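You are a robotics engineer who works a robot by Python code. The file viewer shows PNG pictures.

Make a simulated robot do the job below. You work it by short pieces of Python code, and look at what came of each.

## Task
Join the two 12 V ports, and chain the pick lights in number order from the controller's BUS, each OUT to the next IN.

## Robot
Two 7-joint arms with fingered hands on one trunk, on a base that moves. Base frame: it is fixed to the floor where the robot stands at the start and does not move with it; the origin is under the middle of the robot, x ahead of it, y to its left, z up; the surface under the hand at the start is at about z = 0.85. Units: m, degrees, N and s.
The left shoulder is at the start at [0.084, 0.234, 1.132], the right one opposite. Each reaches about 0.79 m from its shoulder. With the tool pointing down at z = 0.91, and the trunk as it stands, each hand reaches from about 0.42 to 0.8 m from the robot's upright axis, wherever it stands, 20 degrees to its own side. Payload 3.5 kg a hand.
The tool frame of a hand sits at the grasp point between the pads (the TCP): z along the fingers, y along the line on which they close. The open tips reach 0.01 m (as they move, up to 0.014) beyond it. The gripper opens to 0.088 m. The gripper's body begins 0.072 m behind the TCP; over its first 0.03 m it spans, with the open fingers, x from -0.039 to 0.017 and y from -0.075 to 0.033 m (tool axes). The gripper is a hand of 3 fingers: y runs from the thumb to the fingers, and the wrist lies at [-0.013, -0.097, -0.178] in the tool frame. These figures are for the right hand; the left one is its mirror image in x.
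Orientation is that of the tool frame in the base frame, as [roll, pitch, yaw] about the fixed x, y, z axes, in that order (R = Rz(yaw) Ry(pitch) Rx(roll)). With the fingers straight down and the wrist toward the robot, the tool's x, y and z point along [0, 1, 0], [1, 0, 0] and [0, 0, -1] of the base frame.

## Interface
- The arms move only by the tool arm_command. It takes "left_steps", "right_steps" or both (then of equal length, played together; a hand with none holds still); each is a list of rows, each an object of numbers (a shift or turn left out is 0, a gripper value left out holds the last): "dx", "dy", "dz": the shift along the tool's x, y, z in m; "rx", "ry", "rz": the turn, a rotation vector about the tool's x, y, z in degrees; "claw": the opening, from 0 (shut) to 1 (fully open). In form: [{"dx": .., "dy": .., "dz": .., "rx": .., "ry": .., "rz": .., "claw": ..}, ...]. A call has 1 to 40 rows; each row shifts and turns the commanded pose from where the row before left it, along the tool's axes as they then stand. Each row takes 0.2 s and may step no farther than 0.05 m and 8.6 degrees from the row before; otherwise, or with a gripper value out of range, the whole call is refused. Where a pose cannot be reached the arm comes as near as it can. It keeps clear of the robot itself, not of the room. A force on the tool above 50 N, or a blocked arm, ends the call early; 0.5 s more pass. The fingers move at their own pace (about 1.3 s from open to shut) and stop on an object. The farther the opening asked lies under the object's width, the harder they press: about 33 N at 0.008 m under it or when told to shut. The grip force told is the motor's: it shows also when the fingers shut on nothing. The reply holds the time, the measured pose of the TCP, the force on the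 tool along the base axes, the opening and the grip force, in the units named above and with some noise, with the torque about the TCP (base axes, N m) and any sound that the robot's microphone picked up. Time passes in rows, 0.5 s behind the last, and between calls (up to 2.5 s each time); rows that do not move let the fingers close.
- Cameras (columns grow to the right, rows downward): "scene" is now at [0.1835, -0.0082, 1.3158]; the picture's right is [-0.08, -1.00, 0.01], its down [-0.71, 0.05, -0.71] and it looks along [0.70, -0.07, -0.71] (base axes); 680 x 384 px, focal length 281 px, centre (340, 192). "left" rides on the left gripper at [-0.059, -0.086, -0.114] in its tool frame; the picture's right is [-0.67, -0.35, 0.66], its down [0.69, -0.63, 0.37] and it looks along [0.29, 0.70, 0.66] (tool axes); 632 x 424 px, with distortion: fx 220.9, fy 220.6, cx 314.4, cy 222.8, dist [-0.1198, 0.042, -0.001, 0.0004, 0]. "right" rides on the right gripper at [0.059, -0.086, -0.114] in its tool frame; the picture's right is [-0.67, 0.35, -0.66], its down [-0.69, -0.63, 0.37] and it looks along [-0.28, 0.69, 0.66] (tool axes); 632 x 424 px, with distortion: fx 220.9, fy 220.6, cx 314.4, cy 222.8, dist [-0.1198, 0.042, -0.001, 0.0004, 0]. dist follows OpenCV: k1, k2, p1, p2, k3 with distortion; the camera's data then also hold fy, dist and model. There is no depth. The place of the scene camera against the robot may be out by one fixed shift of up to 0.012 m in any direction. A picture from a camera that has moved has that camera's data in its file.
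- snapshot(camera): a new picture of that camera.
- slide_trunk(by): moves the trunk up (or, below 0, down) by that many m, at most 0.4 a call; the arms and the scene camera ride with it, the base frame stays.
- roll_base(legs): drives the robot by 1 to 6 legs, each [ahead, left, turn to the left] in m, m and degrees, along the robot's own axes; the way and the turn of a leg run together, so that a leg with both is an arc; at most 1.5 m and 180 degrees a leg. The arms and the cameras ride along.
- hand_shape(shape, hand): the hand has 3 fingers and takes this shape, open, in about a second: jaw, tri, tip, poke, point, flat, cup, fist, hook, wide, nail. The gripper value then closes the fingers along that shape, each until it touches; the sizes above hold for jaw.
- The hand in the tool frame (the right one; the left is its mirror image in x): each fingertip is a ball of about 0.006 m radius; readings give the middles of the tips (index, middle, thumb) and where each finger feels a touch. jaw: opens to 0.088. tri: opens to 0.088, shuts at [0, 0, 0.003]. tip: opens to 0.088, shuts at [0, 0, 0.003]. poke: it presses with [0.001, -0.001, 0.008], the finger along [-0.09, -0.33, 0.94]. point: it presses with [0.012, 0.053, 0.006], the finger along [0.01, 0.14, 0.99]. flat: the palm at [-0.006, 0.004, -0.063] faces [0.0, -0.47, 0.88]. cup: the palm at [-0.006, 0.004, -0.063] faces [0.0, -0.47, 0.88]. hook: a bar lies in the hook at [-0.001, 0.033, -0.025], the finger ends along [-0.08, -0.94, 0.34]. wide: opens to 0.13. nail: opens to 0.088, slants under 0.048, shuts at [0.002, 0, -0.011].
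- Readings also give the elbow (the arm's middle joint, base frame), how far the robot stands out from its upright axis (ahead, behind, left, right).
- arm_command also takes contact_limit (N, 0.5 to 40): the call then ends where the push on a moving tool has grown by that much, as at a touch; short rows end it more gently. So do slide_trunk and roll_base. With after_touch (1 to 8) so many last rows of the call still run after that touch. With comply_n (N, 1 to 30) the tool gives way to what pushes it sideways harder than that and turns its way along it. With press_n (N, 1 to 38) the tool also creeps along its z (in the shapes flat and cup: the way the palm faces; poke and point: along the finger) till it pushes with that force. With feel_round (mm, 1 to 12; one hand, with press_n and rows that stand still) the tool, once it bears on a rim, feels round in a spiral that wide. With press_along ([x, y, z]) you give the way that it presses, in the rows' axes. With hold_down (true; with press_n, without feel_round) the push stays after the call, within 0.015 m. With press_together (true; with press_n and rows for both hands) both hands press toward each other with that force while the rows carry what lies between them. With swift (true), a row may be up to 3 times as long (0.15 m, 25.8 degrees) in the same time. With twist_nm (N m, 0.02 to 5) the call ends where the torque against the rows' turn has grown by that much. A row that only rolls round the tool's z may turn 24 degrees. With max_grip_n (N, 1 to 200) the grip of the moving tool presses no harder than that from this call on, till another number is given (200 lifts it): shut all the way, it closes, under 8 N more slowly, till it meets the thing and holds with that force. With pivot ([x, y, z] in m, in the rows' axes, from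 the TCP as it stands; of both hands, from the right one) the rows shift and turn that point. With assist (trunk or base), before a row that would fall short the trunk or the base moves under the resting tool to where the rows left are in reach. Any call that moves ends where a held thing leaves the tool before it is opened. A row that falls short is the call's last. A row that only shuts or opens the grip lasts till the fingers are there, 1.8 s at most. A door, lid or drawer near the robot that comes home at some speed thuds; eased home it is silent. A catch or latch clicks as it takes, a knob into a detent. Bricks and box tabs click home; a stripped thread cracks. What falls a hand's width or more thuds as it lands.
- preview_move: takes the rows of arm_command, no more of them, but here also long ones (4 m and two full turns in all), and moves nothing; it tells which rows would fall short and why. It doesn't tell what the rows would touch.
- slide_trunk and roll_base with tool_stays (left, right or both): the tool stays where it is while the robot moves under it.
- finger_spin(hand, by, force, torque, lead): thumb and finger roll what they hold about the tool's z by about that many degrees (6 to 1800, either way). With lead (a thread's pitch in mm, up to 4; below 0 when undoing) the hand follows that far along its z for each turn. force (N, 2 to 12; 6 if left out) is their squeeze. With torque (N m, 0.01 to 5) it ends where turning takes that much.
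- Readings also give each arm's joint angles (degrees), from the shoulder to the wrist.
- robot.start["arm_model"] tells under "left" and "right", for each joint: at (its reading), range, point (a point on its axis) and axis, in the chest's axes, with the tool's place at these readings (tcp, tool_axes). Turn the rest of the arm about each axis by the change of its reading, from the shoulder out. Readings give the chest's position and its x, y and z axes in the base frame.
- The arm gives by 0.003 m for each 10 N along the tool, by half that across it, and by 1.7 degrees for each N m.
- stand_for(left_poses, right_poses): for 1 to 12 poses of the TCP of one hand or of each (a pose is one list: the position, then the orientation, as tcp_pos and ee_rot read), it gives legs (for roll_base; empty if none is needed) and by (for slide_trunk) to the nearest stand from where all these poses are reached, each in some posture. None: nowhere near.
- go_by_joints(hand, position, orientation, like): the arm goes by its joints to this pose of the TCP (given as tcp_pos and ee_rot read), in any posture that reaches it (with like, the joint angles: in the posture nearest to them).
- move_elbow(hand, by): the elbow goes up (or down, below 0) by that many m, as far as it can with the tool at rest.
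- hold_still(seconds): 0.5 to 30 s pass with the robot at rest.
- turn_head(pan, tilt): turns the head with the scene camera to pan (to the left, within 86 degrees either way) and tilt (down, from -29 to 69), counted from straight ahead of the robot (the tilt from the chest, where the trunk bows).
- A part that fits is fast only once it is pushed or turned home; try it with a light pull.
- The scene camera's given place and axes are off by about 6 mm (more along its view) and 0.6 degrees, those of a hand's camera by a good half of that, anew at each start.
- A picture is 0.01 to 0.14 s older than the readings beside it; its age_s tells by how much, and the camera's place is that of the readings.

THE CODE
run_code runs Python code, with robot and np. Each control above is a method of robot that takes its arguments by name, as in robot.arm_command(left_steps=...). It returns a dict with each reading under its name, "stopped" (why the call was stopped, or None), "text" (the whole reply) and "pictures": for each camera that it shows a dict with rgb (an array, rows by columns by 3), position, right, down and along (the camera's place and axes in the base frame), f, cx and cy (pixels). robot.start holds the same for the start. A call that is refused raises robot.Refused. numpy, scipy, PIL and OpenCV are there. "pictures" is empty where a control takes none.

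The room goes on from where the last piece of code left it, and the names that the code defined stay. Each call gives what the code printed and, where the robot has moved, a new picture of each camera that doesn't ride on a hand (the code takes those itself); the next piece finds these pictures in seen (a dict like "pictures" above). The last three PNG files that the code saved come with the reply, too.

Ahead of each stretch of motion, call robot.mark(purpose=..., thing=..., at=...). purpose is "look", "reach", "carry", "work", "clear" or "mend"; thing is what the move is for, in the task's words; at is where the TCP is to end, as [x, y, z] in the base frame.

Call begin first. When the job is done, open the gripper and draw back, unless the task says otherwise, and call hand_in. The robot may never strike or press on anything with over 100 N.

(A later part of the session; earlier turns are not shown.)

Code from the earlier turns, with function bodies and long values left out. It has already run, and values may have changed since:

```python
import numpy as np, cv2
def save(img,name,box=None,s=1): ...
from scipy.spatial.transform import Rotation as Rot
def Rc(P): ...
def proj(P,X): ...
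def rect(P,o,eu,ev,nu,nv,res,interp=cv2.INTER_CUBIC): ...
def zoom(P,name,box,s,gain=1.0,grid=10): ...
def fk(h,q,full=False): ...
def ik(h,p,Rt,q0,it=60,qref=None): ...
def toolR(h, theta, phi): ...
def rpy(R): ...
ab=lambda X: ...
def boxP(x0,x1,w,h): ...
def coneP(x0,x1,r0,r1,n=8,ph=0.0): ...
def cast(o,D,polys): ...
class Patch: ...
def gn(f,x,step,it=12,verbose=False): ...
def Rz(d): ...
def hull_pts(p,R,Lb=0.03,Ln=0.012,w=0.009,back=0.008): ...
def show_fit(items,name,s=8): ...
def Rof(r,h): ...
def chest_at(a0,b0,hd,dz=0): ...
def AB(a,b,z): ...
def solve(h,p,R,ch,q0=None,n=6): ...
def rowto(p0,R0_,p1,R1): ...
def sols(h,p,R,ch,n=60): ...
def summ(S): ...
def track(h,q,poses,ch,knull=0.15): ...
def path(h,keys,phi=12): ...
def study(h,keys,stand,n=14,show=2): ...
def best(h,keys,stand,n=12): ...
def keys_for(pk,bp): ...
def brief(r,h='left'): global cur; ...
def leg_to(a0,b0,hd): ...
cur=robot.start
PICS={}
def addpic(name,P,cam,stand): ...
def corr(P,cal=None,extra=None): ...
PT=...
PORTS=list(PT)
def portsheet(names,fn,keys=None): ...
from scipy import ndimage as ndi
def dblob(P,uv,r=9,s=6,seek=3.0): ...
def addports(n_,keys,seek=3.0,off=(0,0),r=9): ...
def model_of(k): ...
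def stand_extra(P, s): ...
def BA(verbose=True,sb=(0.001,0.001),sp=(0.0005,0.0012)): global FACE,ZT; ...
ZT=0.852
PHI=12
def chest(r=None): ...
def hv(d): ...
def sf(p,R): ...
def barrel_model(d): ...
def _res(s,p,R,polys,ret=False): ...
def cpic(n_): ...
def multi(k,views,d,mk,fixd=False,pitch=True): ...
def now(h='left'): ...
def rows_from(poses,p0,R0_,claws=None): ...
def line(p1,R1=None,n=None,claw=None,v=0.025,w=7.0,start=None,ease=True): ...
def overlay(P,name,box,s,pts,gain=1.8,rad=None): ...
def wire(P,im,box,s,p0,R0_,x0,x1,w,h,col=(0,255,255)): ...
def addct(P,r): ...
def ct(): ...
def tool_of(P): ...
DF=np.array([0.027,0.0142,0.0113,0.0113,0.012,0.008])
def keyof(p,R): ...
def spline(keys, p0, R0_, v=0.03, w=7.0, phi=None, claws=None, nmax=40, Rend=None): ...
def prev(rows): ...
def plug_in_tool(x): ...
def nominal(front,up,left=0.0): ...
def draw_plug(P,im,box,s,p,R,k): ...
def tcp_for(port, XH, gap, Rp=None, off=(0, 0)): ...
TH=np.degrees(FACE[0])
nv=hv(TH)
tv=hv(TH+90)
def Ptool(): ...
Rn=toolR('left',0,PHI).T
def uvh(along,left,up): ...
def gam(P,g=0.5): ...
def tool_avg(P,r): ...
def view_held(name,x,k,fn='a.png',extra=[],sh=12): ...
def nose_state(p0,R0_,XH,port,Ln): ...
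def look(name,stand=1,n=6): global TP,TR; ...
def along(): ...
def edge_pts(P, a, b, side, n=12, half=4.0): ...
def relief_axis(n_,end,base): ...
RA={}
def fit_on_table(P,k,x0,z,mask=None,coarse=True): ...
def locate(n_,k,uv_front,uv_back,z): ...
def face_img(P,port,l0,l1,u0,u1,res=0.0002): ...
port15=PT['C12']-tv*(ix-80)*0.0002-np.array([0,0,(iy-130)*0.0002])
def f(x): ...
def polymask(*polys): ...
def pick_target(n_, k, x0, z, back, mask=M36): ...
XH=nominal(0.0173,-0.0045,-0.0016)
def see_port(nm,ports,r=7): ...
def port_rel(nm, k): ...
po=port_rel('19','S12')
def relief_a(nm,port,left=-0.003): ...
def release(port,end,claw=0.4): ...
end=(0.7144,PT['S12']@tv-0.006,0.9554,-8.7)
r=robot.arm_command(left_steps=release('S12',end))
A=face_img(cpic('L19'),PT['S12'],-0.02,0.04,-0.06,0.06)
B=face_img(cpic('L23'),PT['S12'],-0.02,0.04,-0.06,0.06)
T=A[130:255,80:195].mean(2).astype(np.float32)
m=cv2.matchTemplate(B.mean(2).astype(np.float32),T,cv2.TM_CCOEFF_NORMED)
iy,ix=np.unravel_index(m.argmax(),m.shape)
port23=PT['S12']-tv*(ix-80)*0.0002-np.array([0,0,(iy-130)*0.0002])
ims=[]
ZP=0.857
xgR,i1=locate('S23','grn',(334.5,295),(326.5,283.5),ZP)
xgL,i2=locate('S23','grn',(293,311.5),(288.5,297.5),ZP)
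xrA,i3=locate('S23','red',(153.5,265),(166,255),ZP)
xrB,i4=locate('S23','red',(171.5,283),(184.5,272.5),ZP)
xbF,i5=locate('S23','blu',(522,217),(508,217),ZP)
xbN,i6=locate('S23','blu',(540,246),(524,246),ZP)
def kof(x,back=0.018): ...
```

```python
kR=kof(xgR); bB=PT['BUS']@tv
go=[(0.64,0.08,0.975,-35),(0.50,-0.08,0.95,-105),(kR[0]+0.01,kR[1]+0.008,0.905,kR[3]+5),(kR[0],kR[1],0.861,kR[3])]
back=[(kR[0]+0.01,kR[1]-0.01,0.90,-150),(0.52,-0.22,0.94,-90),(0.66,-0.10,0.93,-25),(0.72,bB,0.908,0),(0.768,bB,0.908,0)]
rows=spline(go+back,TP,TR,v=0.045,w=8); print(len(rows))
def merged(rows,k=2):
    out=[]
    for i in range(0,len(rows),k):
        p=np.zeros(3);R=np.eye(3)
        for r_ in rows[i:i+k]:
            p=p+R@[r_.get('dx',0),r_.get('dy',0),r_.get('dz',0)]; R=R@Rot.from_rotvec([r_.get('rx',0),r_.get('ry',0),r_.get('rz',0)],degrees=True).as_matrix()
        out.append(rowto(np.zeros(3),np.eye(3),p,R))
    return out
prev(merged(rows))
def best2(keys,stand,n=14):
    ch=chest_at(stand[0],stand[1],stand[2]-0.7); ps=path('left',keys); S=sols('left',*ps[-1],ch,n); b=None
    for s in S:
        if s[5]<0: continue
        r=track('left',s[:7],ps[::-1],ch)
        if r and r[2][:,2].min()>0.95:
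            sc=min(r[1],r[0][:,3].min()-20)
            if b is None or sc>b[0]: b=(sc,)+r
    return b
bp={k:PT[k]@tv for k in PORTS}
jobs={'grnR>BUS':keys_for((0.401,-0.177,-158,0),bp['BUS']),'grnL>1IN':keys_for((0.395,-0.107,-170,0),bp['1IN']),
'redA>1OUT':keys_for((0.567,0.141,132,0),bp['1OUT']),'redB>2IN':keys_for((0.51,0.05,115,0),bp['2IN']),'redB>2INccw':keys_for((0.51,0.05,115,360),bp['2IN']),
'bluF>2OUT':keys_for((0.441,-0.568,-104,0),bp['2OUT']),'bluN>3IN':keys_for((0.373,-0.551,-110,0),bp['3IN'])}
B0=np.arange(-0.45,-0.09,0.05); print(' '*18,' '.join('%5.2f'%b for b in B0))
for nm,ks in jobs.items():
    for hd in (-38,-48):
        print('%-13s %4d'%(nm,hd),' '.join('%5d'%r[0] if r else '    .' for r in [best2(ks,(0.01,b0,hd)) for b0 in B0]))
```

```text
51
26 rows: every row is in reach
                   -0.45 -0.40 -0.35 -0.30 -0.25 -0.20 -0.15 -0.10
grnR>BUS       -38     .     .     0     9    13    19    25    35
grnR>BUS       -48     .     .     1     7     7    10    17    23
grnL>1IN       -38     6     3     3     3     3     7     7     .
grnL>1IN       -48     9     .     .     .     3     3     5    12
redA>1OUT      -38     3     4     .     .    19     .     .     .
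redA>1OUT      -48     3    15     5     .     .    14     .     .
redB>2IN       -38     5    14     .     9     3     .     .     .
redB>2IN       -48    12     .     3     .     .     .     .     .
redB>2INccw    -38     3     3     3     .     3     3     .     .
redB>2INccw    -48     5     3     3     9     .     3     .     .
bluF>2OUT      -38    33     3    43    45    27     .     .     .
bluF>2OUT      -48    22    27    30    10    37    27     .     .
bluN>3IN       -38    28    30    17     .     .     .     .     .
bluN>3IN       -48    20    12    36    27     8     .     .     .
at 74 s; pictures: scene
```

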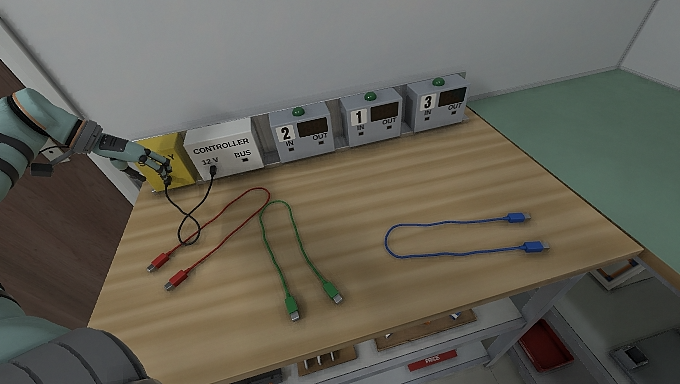

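```python
robot.mark(purpose='reach',thing='green cable, first plug (for BUS)',at=[float(v) for v in AB(*kR[:3])])
rows=spline([(0.64,0.08,0.975,-35),(0.50,-0.08,0.95,-105),(kR[0]+0.01,kR[1]+0.008,0.908,kR[3]+5),(kR[0],kR[1],0.885,kR[3])],TP,TR,v=0.04,w=7.5)
if prev(rows):
    r=robot.arm_command(left_steps=rows); brief(r); look('24')
    M40=polymask([(270,230),(295,255),(306,271),(322,275),(331,273),(344,277),(352,285),(352,300),(320,313),(270,313)],[(270,190),(312,206),(327,229),(322,242),(315,251),(300,256),(270,240)])
    x2,pk=pick_target('24','grn',xgR,ZP,0.018,M40)
    P=cpic('L24'); box=(290,200,410,320); im=zoom(gam(P,0.7),None,box,6,1.5); im2=im.copy(); draw_plug(P,im2,box,6,np.r_[xgR[:2],ZP],Rz(xgR[2]),'flat'); save(np.hstack([im,im2]),'b.png')
```

```text
23 rows: every row is in reach
{'stopped': None, 'time_s': 79.5, 'left_tcp_pos': [0.4287, -0.085, 0.8891], 'left_ee_rot': [-179.9, -12.5, -145.3], 'left_wrist_force': [-0.8, 0.0, -0.6], 'left_ft_torque': [-0.02, -0.03, 0.03], 'left_opening': 0.0351, 'left_finger_force': 0.1, 'left_joint angles': [-64.9, 146.4, 60.4, 113.4, -77.5, 97.8, -7.4], 'left_elbow': [0.492, 0.0896, 1.2261]}
   left joints allow a turn about the tool's z of : [0.0, -140.0]
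tool [ 0.4285 -0.0854  0.8894] [-179.88  -12.49 -145.3 ] panel [   0.3998   -0.1762    0.8894 -157.8076]
front [ 4.136000e-01 -9.510000e-02 -1.448813e+02] shift [-1.6  1.3] 0.6 res 2.9
at 80 s; pictures: scene, a.png, b.png
```

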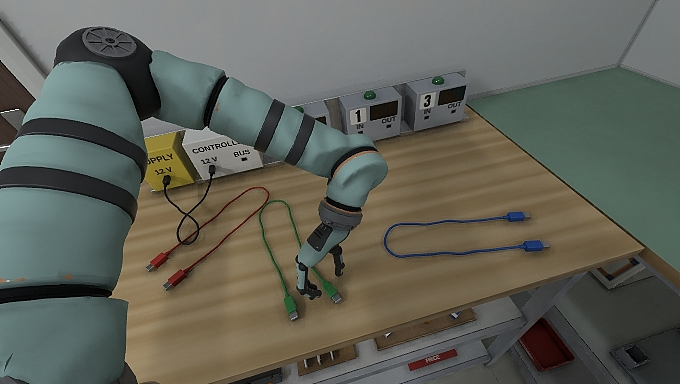

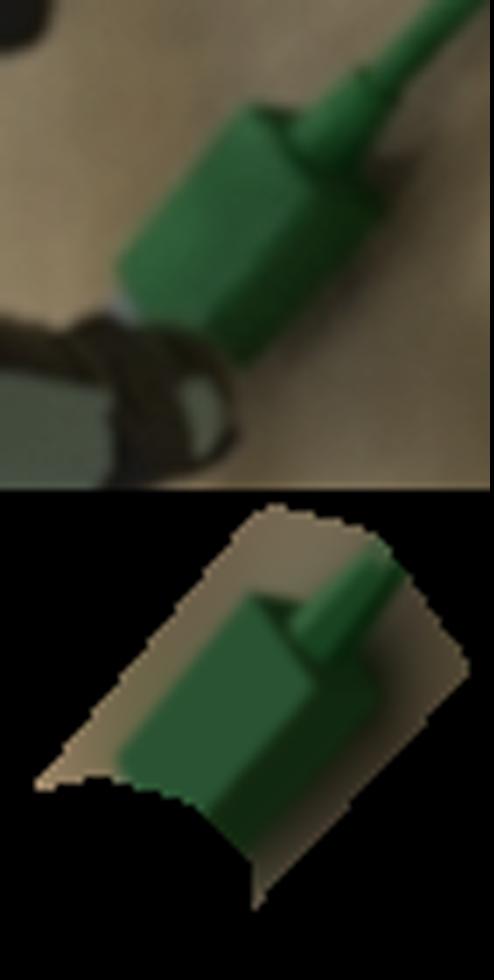

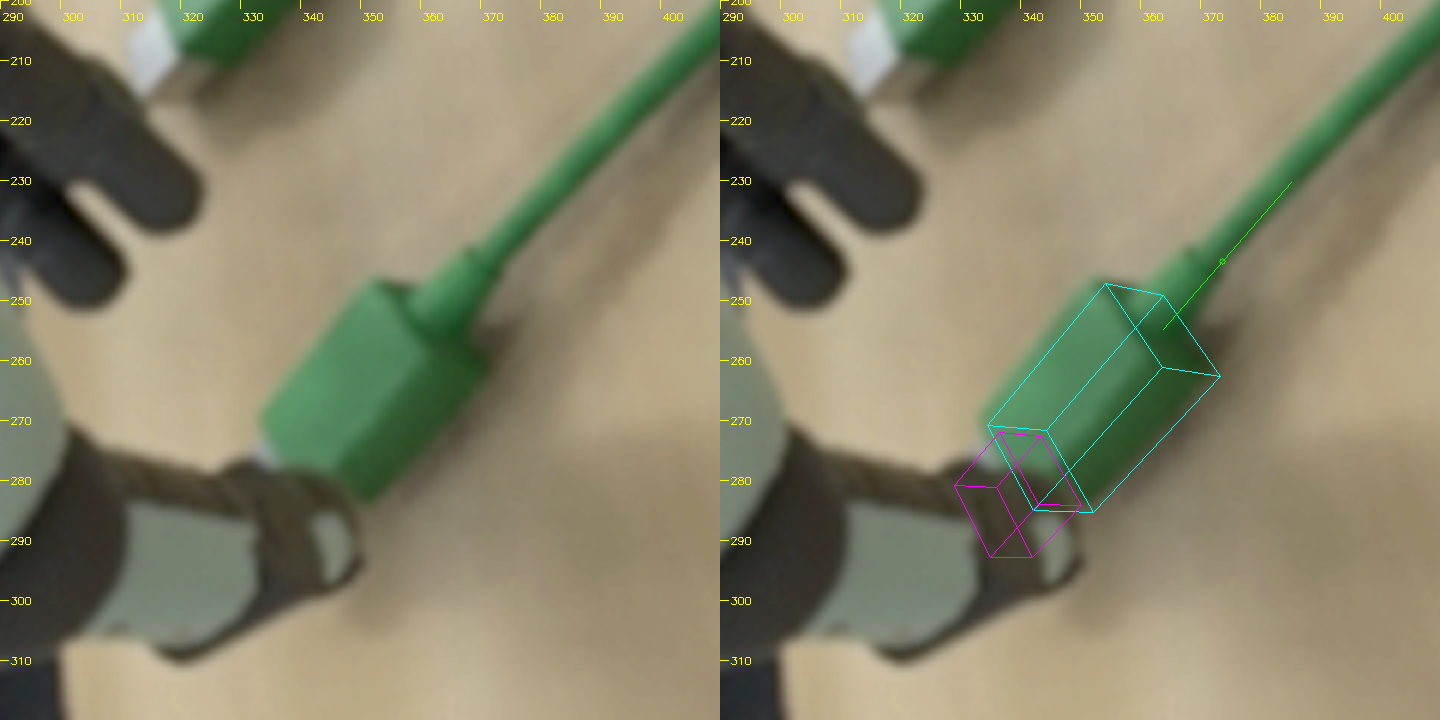

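```python
def selfmotion(q,sgn,n=14,step=8):
    pc,Rx=chest(); p,R=fk('left',q); q=np.array(q,float); prevn=None
    for i in range(n):
        pp,RR,pts,axs=fk('left',q,True); J=np.vstack([np.cross(axs,pp-pts).T,0.2*axs.T]); nul=np.linalg.svd(J)[2][-1]
        if prevn is None: nul*=sgn*np.sign(nul[1])
        elif nul@prevn<0: nul=-nul
        prevn=nul; q,e=ik('left',p,R,q+step*nul); print('  ',q.round(0),ab(Rx@fk('left',q,True)[2][3]+pc),round(e,4))
selfmotion(cur['left_joint angles'],-1)
hd2=(x2[2]+xgR[2])/2; fr=np.r_[(x2[:2]+xgR[:2])/2,0.0]; pk=fr-0.018*hv(hd2)+0.001*hv(hd2+90); pk[2]=0.858; Rg=toolR('left',hd2,PHI)
rows=line(pk,Rg,n=6,start=(TP,TR)); prev(rows)
prev(rows+merged(spline(back,pk,Rg)))
```

```text
[-63. 144.  59. 116. -77.  96.  -7.] [ 0.4971 -0.0033  1.2316] 0.0095
   [-63. 144.  59. 116. -77.  96.  -7.] [ 0.4971 -0.0033  1.2316] 0.0095
   [-63. 144.  59. 116. -77.  96.  -7.] [ 0.4971 -0.0033  1.2316] 0.0095
   [-63. 144.  59. 116. -77.  96.  -7.] [ 0.4971 -0.0033  1.2316] 0.0095
   [-63. 144.  59. 116. -77.  96.  -7.] [ 0.4971 -0.0033  1.2316] 0.0095
   [-63. 144.  59. 116. -77.  96.  -7.] [ 0.4971 -0.0033  1.2316] 0.0095
   [-63. 144.  59. 116. -77.  96.  -7.] [ 0.4971 -0.0033  1.2316] 0.0095
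   [-63. 144.  59. 116. -77.  96.  -7.] [ 0.4971 -0.0033  1.2316] 0.0095
   [-63. 144.  59. 116. -77.  96.  -7.] [ 0.4971 -0.0033  1.2316] 0.0095
   [-63. 144.  59. 116. -77.  96.  -7.] [ 0.4971 -0.0033  1.2316] 0.0095
   [-63. 144.  59. 116. -77.  96.  -7.] [ 0.4971 -0.0033  1.2316] 0.0095
   [-63. 144.  59. 116. -77.  96.  -7.] [ 0.4971 -0.0033  1.2316] 0.0095
   [-63. 144.  59. 116. -77.  96.  -7.] [ 0.4971 -0.0033  1.2316] 0.0095
   [-63. 144.  59. 116. -77.  96.  -7.] [ 0.4971 -0.0033  1.2316] 0.0095
6 rows: left hand would fall short: row 1, 3, 4, 5 (row 1: joint 1, 2 at its end (1 is at the shoulder); short by 0.005 m and 0.0 degrees; another posture of the arm reaches the last pose; with assist the robot looks for a place from which the rows are in reach)
21 rows: left hand would fall short: row 1, 2, 3, 4, 5, 6, 7 (row 1: joint 1, 2 at its end (1 is at the shoulder); short by 0.005 m and 0.0 degrees; another posture of the arm reaches the last pose; with assist the robot looks for a place from which the rows are in reach)
at 80 s; pictures: scene
```

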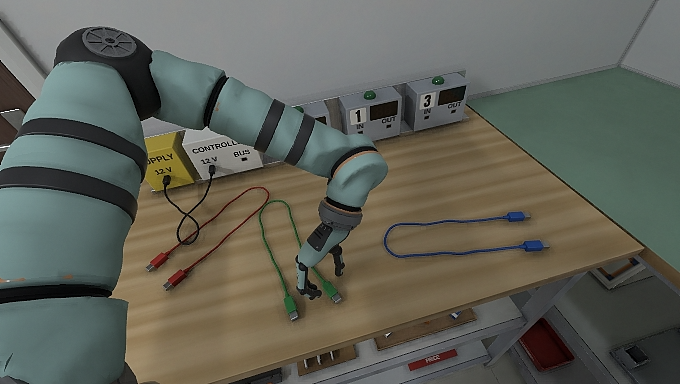

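```python
for z in (0.889,0.861):
    S=sols('left',np.r_[pk[:2],z],Rg,chest(),250); S=S[S[:,5]>0]; S=S[np.argsort(S[:,0])]
    print(z); last=-999
    for s in S:
        if abs(s[0]-last)>8: print('  ',s[:7].round(0),s[7].round(3)); last=s[0]
```

```text
0.889
   [  52.   63.  -41.  120. -140.  161.  -23.] 1.029
   [  61.   69.  -54.  121. -119.  139.   -8.] 1.073
   [  74.   73.  -70.  121. -106.  124.   -3.] 1.117
   [ 85.  75. -84. 121. -98. 115.  -1.] 1.151
   [ 93.  75. -94. 121. -93. 108.  -0.] 1.174
   [ 102.   74. -105.  121.  -87.  102.   -0.] 1.197
   [ 114.   71. -120.  121.  -79.   93.   -1.] 1.231
   [ 127.   64. -138.  120.  -66.   82.   -6.] 1.274
0.861
   [  48.   61.  -41.  119. -146.  161.  -25.] 1.009
   [  57.   67.  -53.  119. -124.  139.  -10.] 1.05
   [  65.   70.  -64.  120. -114.  128.   -4.] 1.082
   [  76.   73.  -78.  120. -104.  116.   -1.] 1.119
   [  96.   72. -103.  120.  -91.  101.    1.] 1.174
   [ 104.   71. -113.  120.  -85.   94.    1.] 1.198
   [ 114.   67. -126.  119.  -77.   86.   -1.] 1.227
   [ 124.   60. -140.  119.  -64.   76.   -5.] 1.263
at 80 s; pictures: none, as the robot has not moved
```

```python
def simj(q0,q1,n=10):
    pc,Rx=chest(); q0=np.array(q0,float); q1=np.array(q1,float); out=[]
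    for s in np.linspace(0,1,n+1):
        p_,R_,pts,_=fk('left',q0+(q1-q0)*s,True); out.append(np.r_[ab(Rx@p_+pc),ab(Rx@pts[5]+pc),ab(Rx@pts[3]+pc)])
    return np.array(out).round(3)
def ikw(p,R,q0):
    pc,Rx=chest(); return ik('left',Rx.T@(p-pc),Rx.T@R,q0)
for q_ in ([61,69,-54,121,-119,139,-8],[85,75,-84,121,-98,115,-1],[114,71,-120,121,-79,93,-1]):
    q,e=ikw(np.r_[pk[:2],0.889],Rg,q_); print(q.round(0)); print(simj(cur['left_joint angles'],q))
# alternative: small base shifts in this posture
for st_ in [(0.01,-0.10,-48),(0.01,-0.10,-40),(-0.02,-0.10,-48),(0.01,-0.06,-48),(0.01,-0.14,-48)]:
    pc,Rx=chest_at(st_[0],st_[1],st_[2]-0.7); q,e=ik('left',Rx.T@(pk-pc),Rx.T@Rg,cur['left_joint angles']); print(st_,q.round(0),round(e,4))
```

```text
[  61.   69.  -54.  121. -119.  139.   -8.]
[[ 0.398 -0.174  0.892  0.458 -0.253  1.069  0.498 -0.016  1.226]
 [ 0.455 -0.14   0.92   0.497 -0.217  1.104  0.489  0.028  1.254]
 [ 0.492 -0.104  0.944  0.527 -0.175  1.131  0.478  0.074  1.264]
 [ 0.512 -0.072  0.954  0.548 -0.135  1.144  0.47   0.117  1.256]
 [ 0.517 -0.051  0.951  0.562 -0.104  1.141  0.467  0.151  1.233]
 [ 0.511 -0.046  0.936  0.568 -0.09   1.126  0.47   0.171  1.198]
 [ 0.498 -0.057  0.918  0.568 -0.095  1.104  0.48   0.173  1.159]
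 [ 0.478 -0.081  0.9    0.558 -0.12   1.083  0.494  0.157  1.121]
 [ 0.454 -0.114  0.89   0.538 -0.161  1.068  0.511  0.124  1.091]
 [ 0.427 -0.148  0.886  0.505 -0.21   1.062  0.526  0.076  1.074]
 [ 0.401 -0.177  0.889  0.46  -0.258  1.066  0.536  0.019  1.073]]
[ 85.  75. -84. 121. -98. 115.  -1.]
[[ 0.398 -0.174  0.892  0.458 -0.253  1.069  0.498 -0.016  1.226]
 [ 0.457 -0.141  0.92   0.499 -0.215  1.104  0.486  0.027  1.259]
 [ 0.495 -0.107  0.942  0.531 -0.171  1.132  0.474  0.073  1.272]
 [ 0.514 -0.078  0.951  0.553 -0.129  1.144  0.465  0.116  1.266]
 [ 0.518 -0.062  0.945  0.566 -0.098  1.139  0.463  0.148  1.244]
 [ 0.51  -0.063  0.929  0.572 -0.087  1.12   0.469  0.166  1.211]
 [ 0.492 -0.081  0.91   0.569 -0.098  1.097  0.482  0.164  1.176]
 [ 0.468 -0.11   0.895  0.556 -0.13   1.076  0.501  0.143  1.147]
 [ 0.44  -0.139  0.887  0.533 -0.173  1.064  0.52   0.106  1.131]
 [ 0.416 -0.163  0.885  0.5   -0.219  1.061  0.534  0.058  1.131]
 [ 0.401 -0.177  0.889  0.46  -0.258  1.066  0.54   0.005  1.15 ]]
[ 114.   71. -120.  121.  -79.   93.   -1.]
[[ 0.398 -0.174  0.892  0.458 -0.253  1.069  0.498 -0.016  1.226]
 [ 0.462 -0.14   0.921  0.505 -0.208  1.107  0.483  0.031  1.264]
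 [ 0.502 -0.104  0.942  0.541 -0.156  1.134  0.469  0.082  1.277]
 [ 0.519 -0.079  0.945  0.564 -0.109  1.14   0.46   0.128  1.266]
 [ 0.516 -0.073  0.931  0.576 -0.081  1.125  0.462  0.158  1.236]
 [ 0.499 -0.09   0.91   0.578 -0.081  1.097  0.474  0.166  1.2  ]
 [ 0.471 -0.121  0.891  0.568 -0.108  1.069  0.493  0.151  1.168]
 [ 0.437 -0.154  0.881  0.547 -0.152  1.051  0.514  0.115  1.151]
 [ 0.406 -0.177  0.877  0.517 -0.199  1.046  0.531  0.066  1.155]
 [ 0.391 -0.184  0.879  0.485 -0.236  1.051  0.535  0.014  1.183]
 [ 0.401 -0.177  0.889  0.46  -0.258  1.066  0.523 -0.031  1.231]]
(0.01, -0.1, -48) [-63. 144.  53. 117. -75.  85.  -6.] 0.0307
(0.01, -0.1, -40) [-63. 144.  59. 118. -77.  84.  -7.] 0.0686
(-0.02, -0.1, -48) [-63. 144.  51. 112. -76.  88. -11.] 0.0292
(0.01, -0.06, -48) [-63. 144.  56. 115. -73.  83.  -5.] 0.0538
(0.01, -0.14, -48) [-63. 144.  49. 118. -76.  86.  -6.] 0.0088
at 80 s; pictures: none, as the robot has not moved
```

```python
pg=np.r_[pk[:2],0.892]; q,e=ikw(pg,Rg,[80,74,-78,121,-101,119,-2]); print(q.round(0))
robot.mark(purpose='reach',thing='green cable, first plug (for BUS); posture with room to go down',at=[float(pk[0]),float(pk[1]),0.861])
r=robot.go_by_joints(hand='left',position=[float(v) for v in pg],orientation=[float(v) for v in rpy(Rg)],like=[float(v) for v in q]); brief(r); look('25')
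x3,_=pick_target('25','grn',x2,ZP,0.018,M40)
hd2=(x3[2]+x2[2]+xgR[2])/3; fr=np.r_[(x3[:2]+x2[:2]+xgR[:2])/3,0.0]; pk=fr-0.018*hv(hd2)+0.001*hv(hd2+90); pk[2]=0.858; Rg=toolR('left',hd2,PHI)
rows=line(pk,Rg,n=6,start=(TP,TR)); prev(rows+merged(spline(back,pk,Rg)))
```

```text
[  80.   75.  -78.  121. -101.  119.   -2.]
{'stopped': None, 'time_s': 83.8, 'left_tcp_pos': [0.4297, -0.0867, 0.8925], 'left_ee_rot': [-179.9, -12.0, -145.0], 'left_wrist_force': [0.5, -0.5, -0.5], 'left_ft_torque': [0.0, 0.0, -0.01], 'left_opening': 0.0351, 'left_finger_force': 0.1, 'left_joint angles': [79.9, 75.3, -76.8, 122.6, -100.9, 119.1, -0.5], 'left_elbow': [0.5271, 0.1298, 1.1387]}
tool [ 0.4294 -0.0864  0.8918] [-179.95  -12.06 -145.01] panel [   0.4004   -0.1773    0.8918 -157.514 ]
front [ 4.135000e-01 -9.500000e-02 -1.451167e+02] shift [-0.1  0.1] -0.2 res 3.0
21 rows: every row is in reach
at 84 s; pictures: scene, a.png
```

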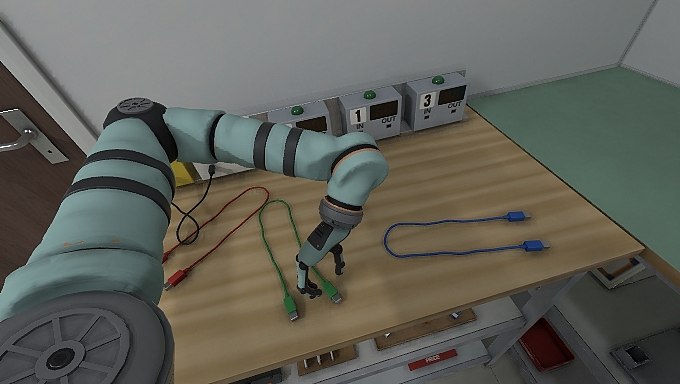

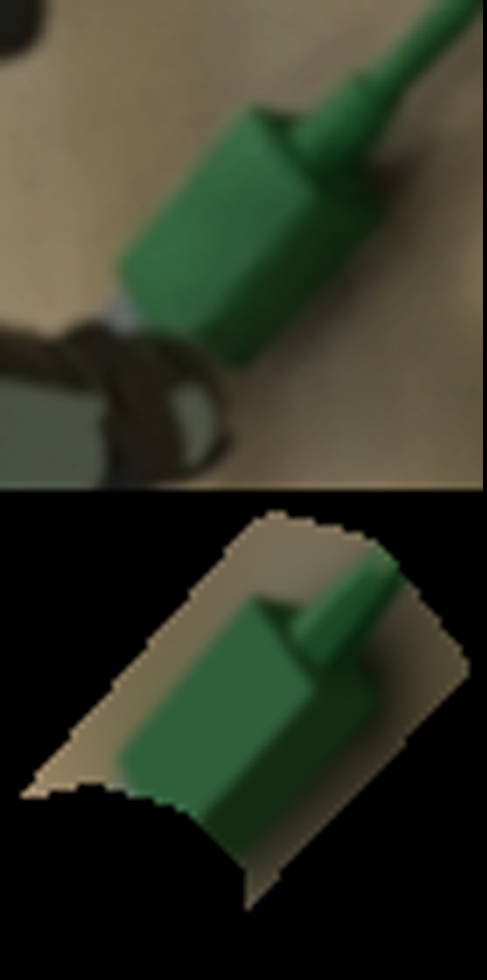

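```python
def grab(pk,Rg,z1=0.867):
    p1=np.r_[pk[:2],z1]; p2=np.r_[pk[:2],0.857]
    rows=line(p1,Rg,n=5,start=(TP,TR),ease=False)+line(p2,Rg,n=5,start=(p1,Rg),ease=False)+[dict(claw=c_) for c_ in (0.31,0.25,0.2,0.14,0.0)]
    r=robot.arm_command(left_steps=rows,contact_limit=2.5,after_touch=5,max_grip_n=25); brief(r); print(r['left_fingertips']); return r
r=grab(pk,Rg); look('26')
XH=nominal(0.018,-0.004,-0.001); view_held('26',XH,'flat','a.png',sh=20)
```

```text
{'stopped': None, 'time_s': 88.0, 'left_tcp_pos': [0.4289, -0.0852, 0.861], 'left_ee_rot': [179.8, -12.0, -145.4], 'left_wrist_force': [-1.2, 0.6, 0.8], 'left_ft_torque': [0.03, 0.01, 0.0], 'left_opening': 0.0151, 'left_finger_force': 25.4, 'left_joint angles': [76.7, 73.3, -78.6, 121.2, -103.4, 115.9, -0.2], 'left_elbow': [0.528, 0.1268, 1.1193]}
   left_mean force : [-0.27, 0.08, 0.64]
   left_touch : [[-0.0068, 0.0089, 0.003], [0.0092, 0.011, 0.0022], [-0.0009, -0.0065, 0.0007]]
   right_mean force : [0.06, 0.14, 0.34]
   left joints allow a turn about the tool's z of : [70.0, -140.0]
   a touch in row 10; it went on from row 11 : 
[[-0.0067, 0.013, 0.0031], [0.0091, 0.0139, 0.002], [-0.0017, -0.0102, 0.0013]]
tool [ 0.4288 -0.085   0.8615] [ 179.77  -12.06 -145.41] panel [   0.4002   -0.1758    0.8615 -157.9144]
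at 88 s; pictures: scene, a.png
```

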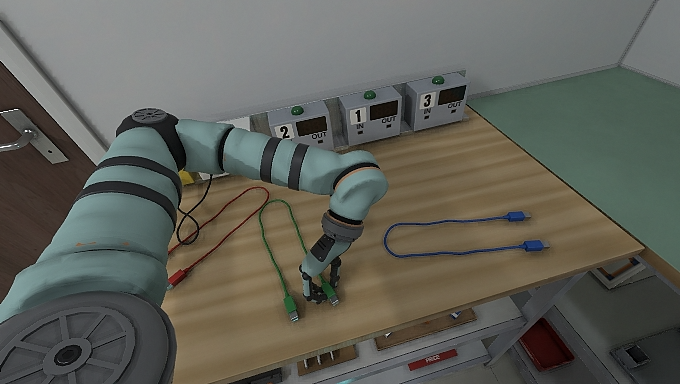

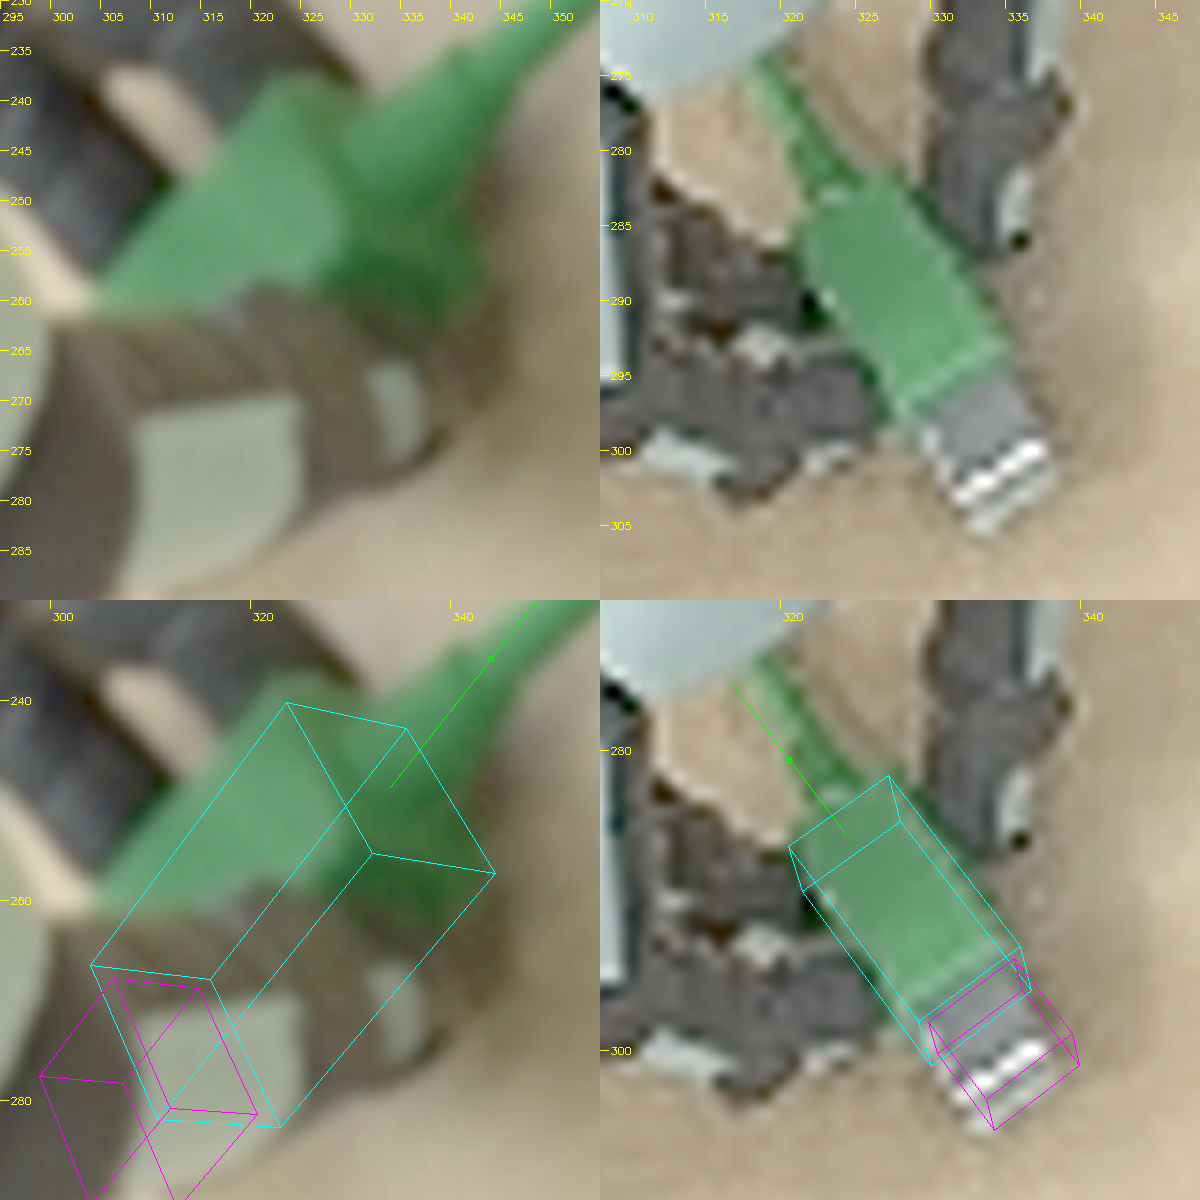

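```python
robot.mark(purpose='carry',thing='green cable, first plug, to the controller BUS port',at=[float(v) for v in PT['BUS']-0.018*nv])
k0=keyof(TP,TR)
rows=spline([(k0[0]+0.003,k0[1]-0.003,0.888,-155),(0.44,-0.25,0.925,-125),(0.51,-0.29,0.945,-92)],TP,TR,v=0.03)
if prev(rows):
    r=robot.arm_command(left_steps=rows,max_grip_n=33); brief(r); print(r['left_fingertips']); look('27')
    view_held('27',XH,'flat','a.png',sh=20)
```

```text
13 rows: every row is in reach
{'stopped': None, 'time_s': 91.2, 'left_tcp_pos': [0.5644, -0.173, 0.9448], 'left_ee_rot': [-179.7, -12.2, -79.3], 'left_wrist_force': [-0.2, 0.1, -0.8], 'left_ft_torque': [-0.01, -0.02, 0.0], 'left_opening': 0.0117, 'left_finger_force': 32.7, 'left_joint angles': [74.9, 74.0, -59.9, 92.2, -83.2, 103.2, 42.8], 'left_elbow': [0.526, 0.1304, 1.127]}
   left_touch : [[-0.0051, 0.0095, 0.0031], [0.0094, 0.0104, 0.0024], [-0.0012, -0.0057, 0.002]]
   left joints allow a turn about the tool's z of : [260.0, -80.0]
[[-0.0051, 0.0127, 0.003], [0.0091, 0.0135, 0.0035], [-0.0017, -0.0102, 0.0013]]
tool [ 0.5638 -0.1736  0.9448] [-179.72  -12.14  -79.33] panel [  0.5128  -0.2915   0.9448 -91.8395]
at 91 s; pictures: scene, a.png
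```

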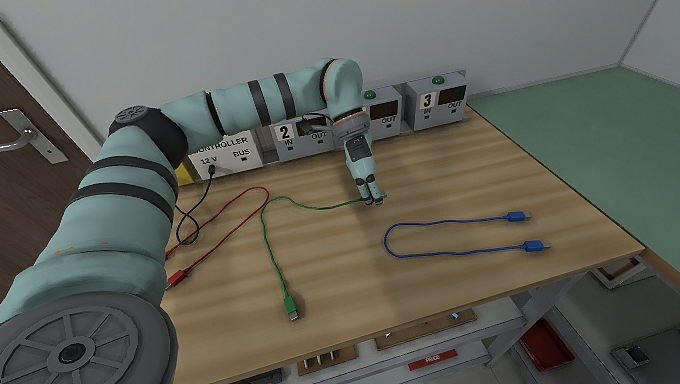

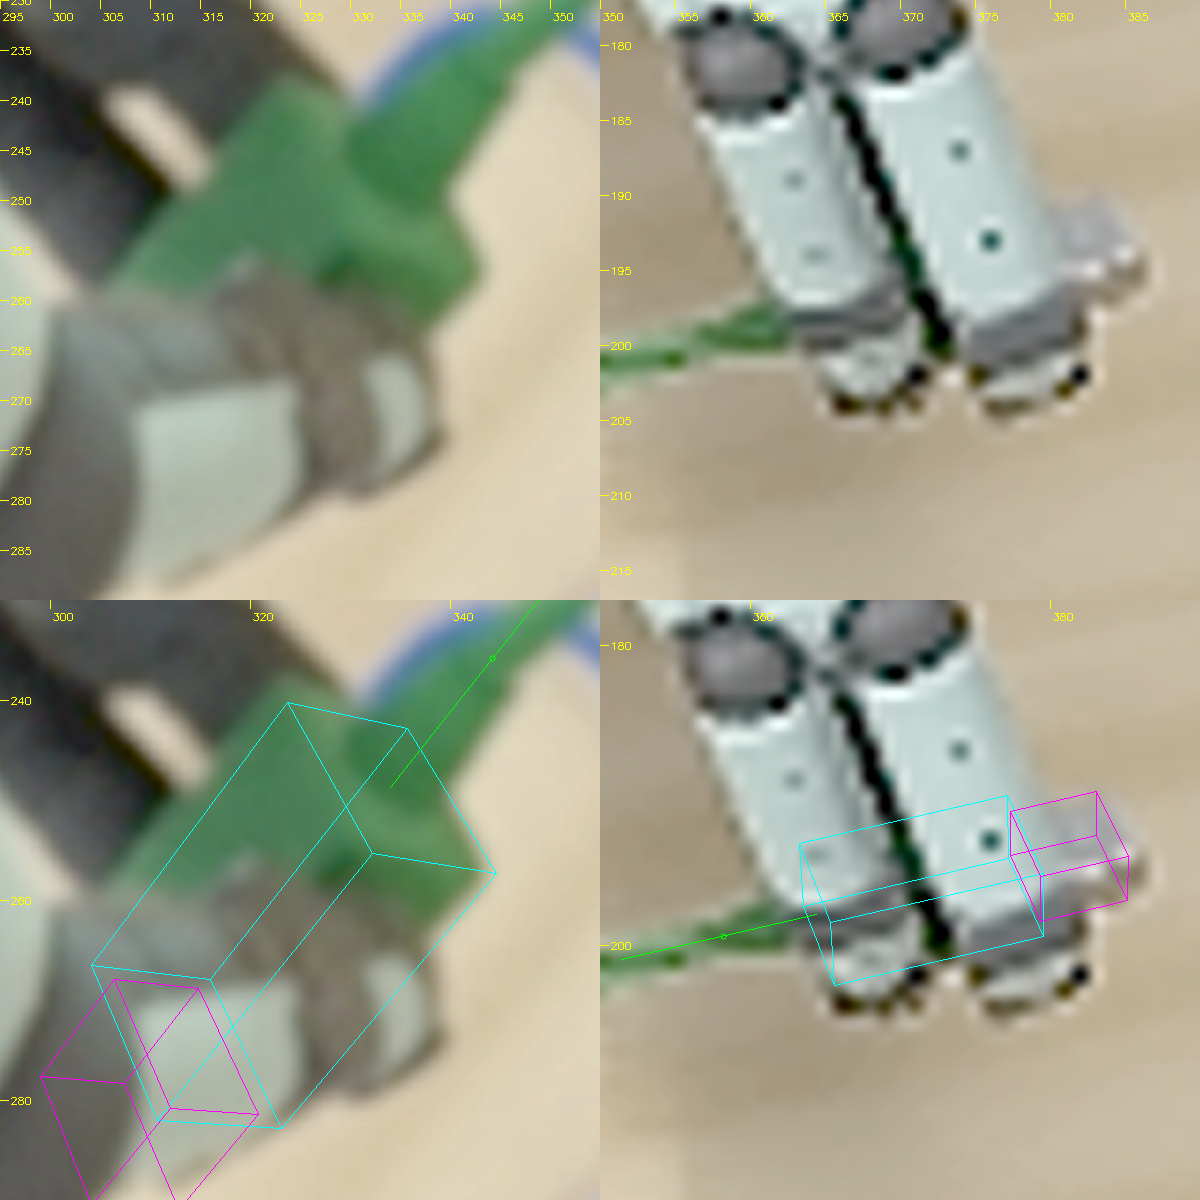

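```python
def flat_model(d):
    Lb,Wb,Hb,Ln,Wn,Hn=d[:6]; Lr,r0,r1,c=d[6:10] if len(d)>6 else (0.0105,0.0037,0.0027,0.0009); s=0.7071; e=(Wb+Hb)/2*s-c*s
    body=np.vstack([boxP(-Lb,0,Wb,Hb),[[0,s,s,e],[0,-s,s,e],[0,s,-s,e],[0,-s,-s,e]]])
    cc=0.0015; k=0.7
    nose=np.vstack([boxP(0,Ln,Wn,Hn),[[k,1,0,Wn/2+k*(Ln-cc)],[k,-1,0,Wn/2+k*(Ln-cc)],[k,0,1,Hn/2+k*(Ln-cc)],[k,0,-1,Hn/2+k*(Ln-cc)]]])
    return [body,nose,coneP(-Lb-Lr,-Lb,r1,r0,8),coneP(-Lb-0.03,-Lb-Lr,0.0019,0.0019,6)]
pas=[]
for n_ in ('L24','L25'):
    P=cpic(n_); pa=Patch(P,hull_pts(np.r_[x3[:2],ZP],Rz(x3[2]),0.027,back=0.011),sig=0.8,ss=4,mask=M40); pa.zt=ZT; pas.append(pa)
def un(x,i):
    d=np.r_[x[5:8],DF[3:6],x[8:12]]; return np.r_[x[2*i:2*i+2],ZP],Rz(x[4]),flat_model(d)
f=lambda x: np.concatenate([pa.res(*un(x,i)) for i,pa in enumerate(pas)])
x,e=gn(f,np.r_[x3[:2],x3[:2],x3[2],DF[:3],0.0105,0.0037,0.0027,0.0009],[2e-4]*4+[0.6]+[2e-4]*7,12); print(x[:5].round(4),(x[5:]*1000).round(2),e)
DF=np.r_[x[5:8],DF[3:6],x[8:12]]
show_fit([(pa,)+un(x,i) for i,pa in enumerate(pas)],'a.png',7)
# size of the flat port
P=cpic('R1'); im=rect(P,PT['3IN']+0.015*tv+[0,0,0.015],-tv,[0,0,-1],300,300,0.0001); g=im.astype(float).mean(2); m=ndi.label(g<(g[145:155,140:160].mean()+np.median(g[230:]))/2)[0]; m=m==m[150,150]; print('port',np.ptp(np.where(m),axis=1)*0.1,m.sum()*0.01)
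```

```text
[ 4.144000e-01 -9.480000e-02  4.151000e-01 -9.430000e-02 -1.451363e+02] [26.1  14.38 12.6  11.2   3.89  2.5   1.03] 2.6479322161404695
port [ 8.7 12.7] 99.37
at 91 s; pictures: a.png
```

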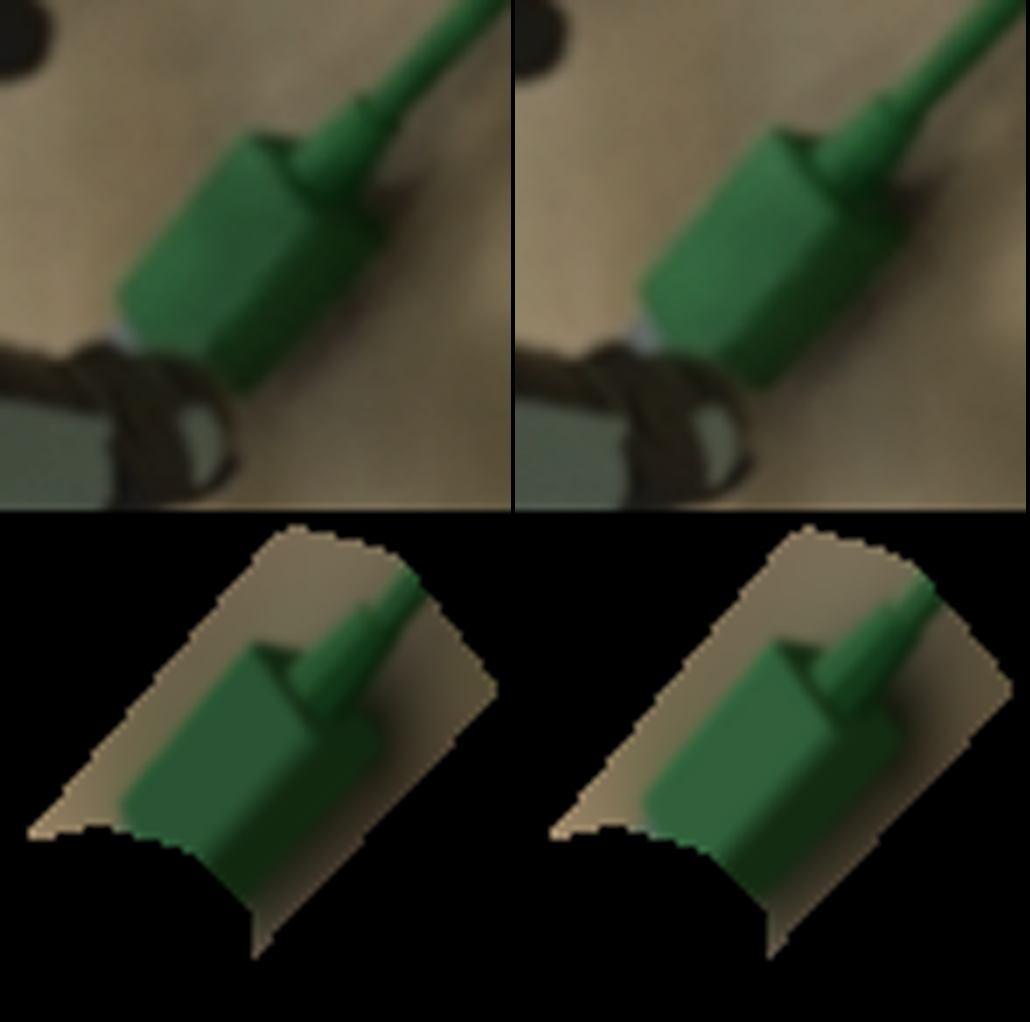

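```python
THUMB=[(280,240),(299,257.5),(310,258),(316,257),(320,253.5),(325,255.5),(332,259),(338,262),(341,270),(341,280),(300,300),(280,300)]
def chroma(rgb,col):
    a=rgb.astype(float); R_,G_,B_=a[...,0],a[...,1],a[...,2]
    if col=='grn': return G_-0.58*R_-0.42*B_
    if col=='red': return -(G_-0.58*R_-0.42*B_)
    return np.clip(B_-0.5*(R_+G_),0,None)
def fit_held(nm,col,X0,scene=None,extra_mask=[],fn='a.png',prior=None):
    P=Ptool(); P['rgb']=PICS['L'+nm]['rgb']; md=flat_model(DF); mask=polymask(THUMB,*extra_mask); X=np.array(X0,float); prior=X.copy() if prior is None else np.array(prior)
    for rep in range(2):
        pp,Rp=plug_in_tool(X); pts=hull_pts(pp,Rp,0.026,Ln=-0.004,back=0.0085,w=0.008)
        Pc=dict(P); Pc['rgb']=np.repeat(chroma(P['rgb'],col)[...,None],3,2)
        pa=Patch(Pc,pts,pad=3,sig=1.15,ss=4,mask=mask)
        pb=Patch(P,pts,pad=3,sig=0.8,ss=4,mask=mask)
        lab,_=cast((P['position']-pp)@Rp,pb.D@Rp,md); ins=cv2.resize((lab>=0).reshape(pb.h*4,pb.w*4).astype(np.float32),(pb.w,pb.h),interpolation=cv2.INTER_AREA)>0.95
        pb.m&=cv2.erode(ins.astype(np.uint8),np.ones((3,3),np.uint8),iterations=2)>0
        def f(x):
            pp,Rp=plug_in_tool(x); r=[pa.res(pp,Rp,md)/1.7,pb.res(pp,Rp,md)]
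            c=Rn.T@(pp-0.018*Rp[:,0]); c0=Rn.T@(plug_in_tool(prior)[0]-0.018*plug_in_tool(prior)[1][:,0])
            r.append([(c[1]-LEFT0)/0.0005*12,(x[3]-prior[3])/4*12,(x[4]-prior[4])/3*12,(x[5]-prior[5])/6*12])
            if scene is not None: r.append(scene(pp,Rp))
            return np.concatenate(r)
        X,e=gn(f,X,[2e-4]*3+[0.6]*3,10)
    pp,Rp=plug_in_tool(X); show_fit([(pa,pp,Rp,md),(pb,pp,Rp,md)],fn,10)
    print('front (along,left,up)',(Rn.T@pp*1000).round(1),'tip',(Rn.T@(pp+DF[3]*Rp[:,0])*1000).round(1),'ypr',X[3:].round(1),round(e,2)); return X
LEFT0=-0.0018
X26=fit_held('26','grn',XH,fn='a.png'); 
X27=fit_held('27','grn',XH,extra_mask=[[(326,243),(332,232),(345,226),(360,228),(360,240),(350,233),(341,236),(332,243)]],fn='b.png')
addports('S27',['2OUT','1OUT','3IN','3OUT']); D=BA(0,sp=(0.0006,0.0012)); view_held('27',X27,'flat','c.png',sh=20)
```

```text
front (along,left,up) [15.7 -3.7 -1. ] tip [27.  -4.9 -0.5] ypr [-6.1  2.7 -1.6] 1.01
front (along,left,up) [16.4 -3.1 -1.7] tip [27.6 -4.  -1.3] ypr [-4.4  2.3 -1.4] 0.92
at 91 s; pictures: a.png, b.png, c.png
```

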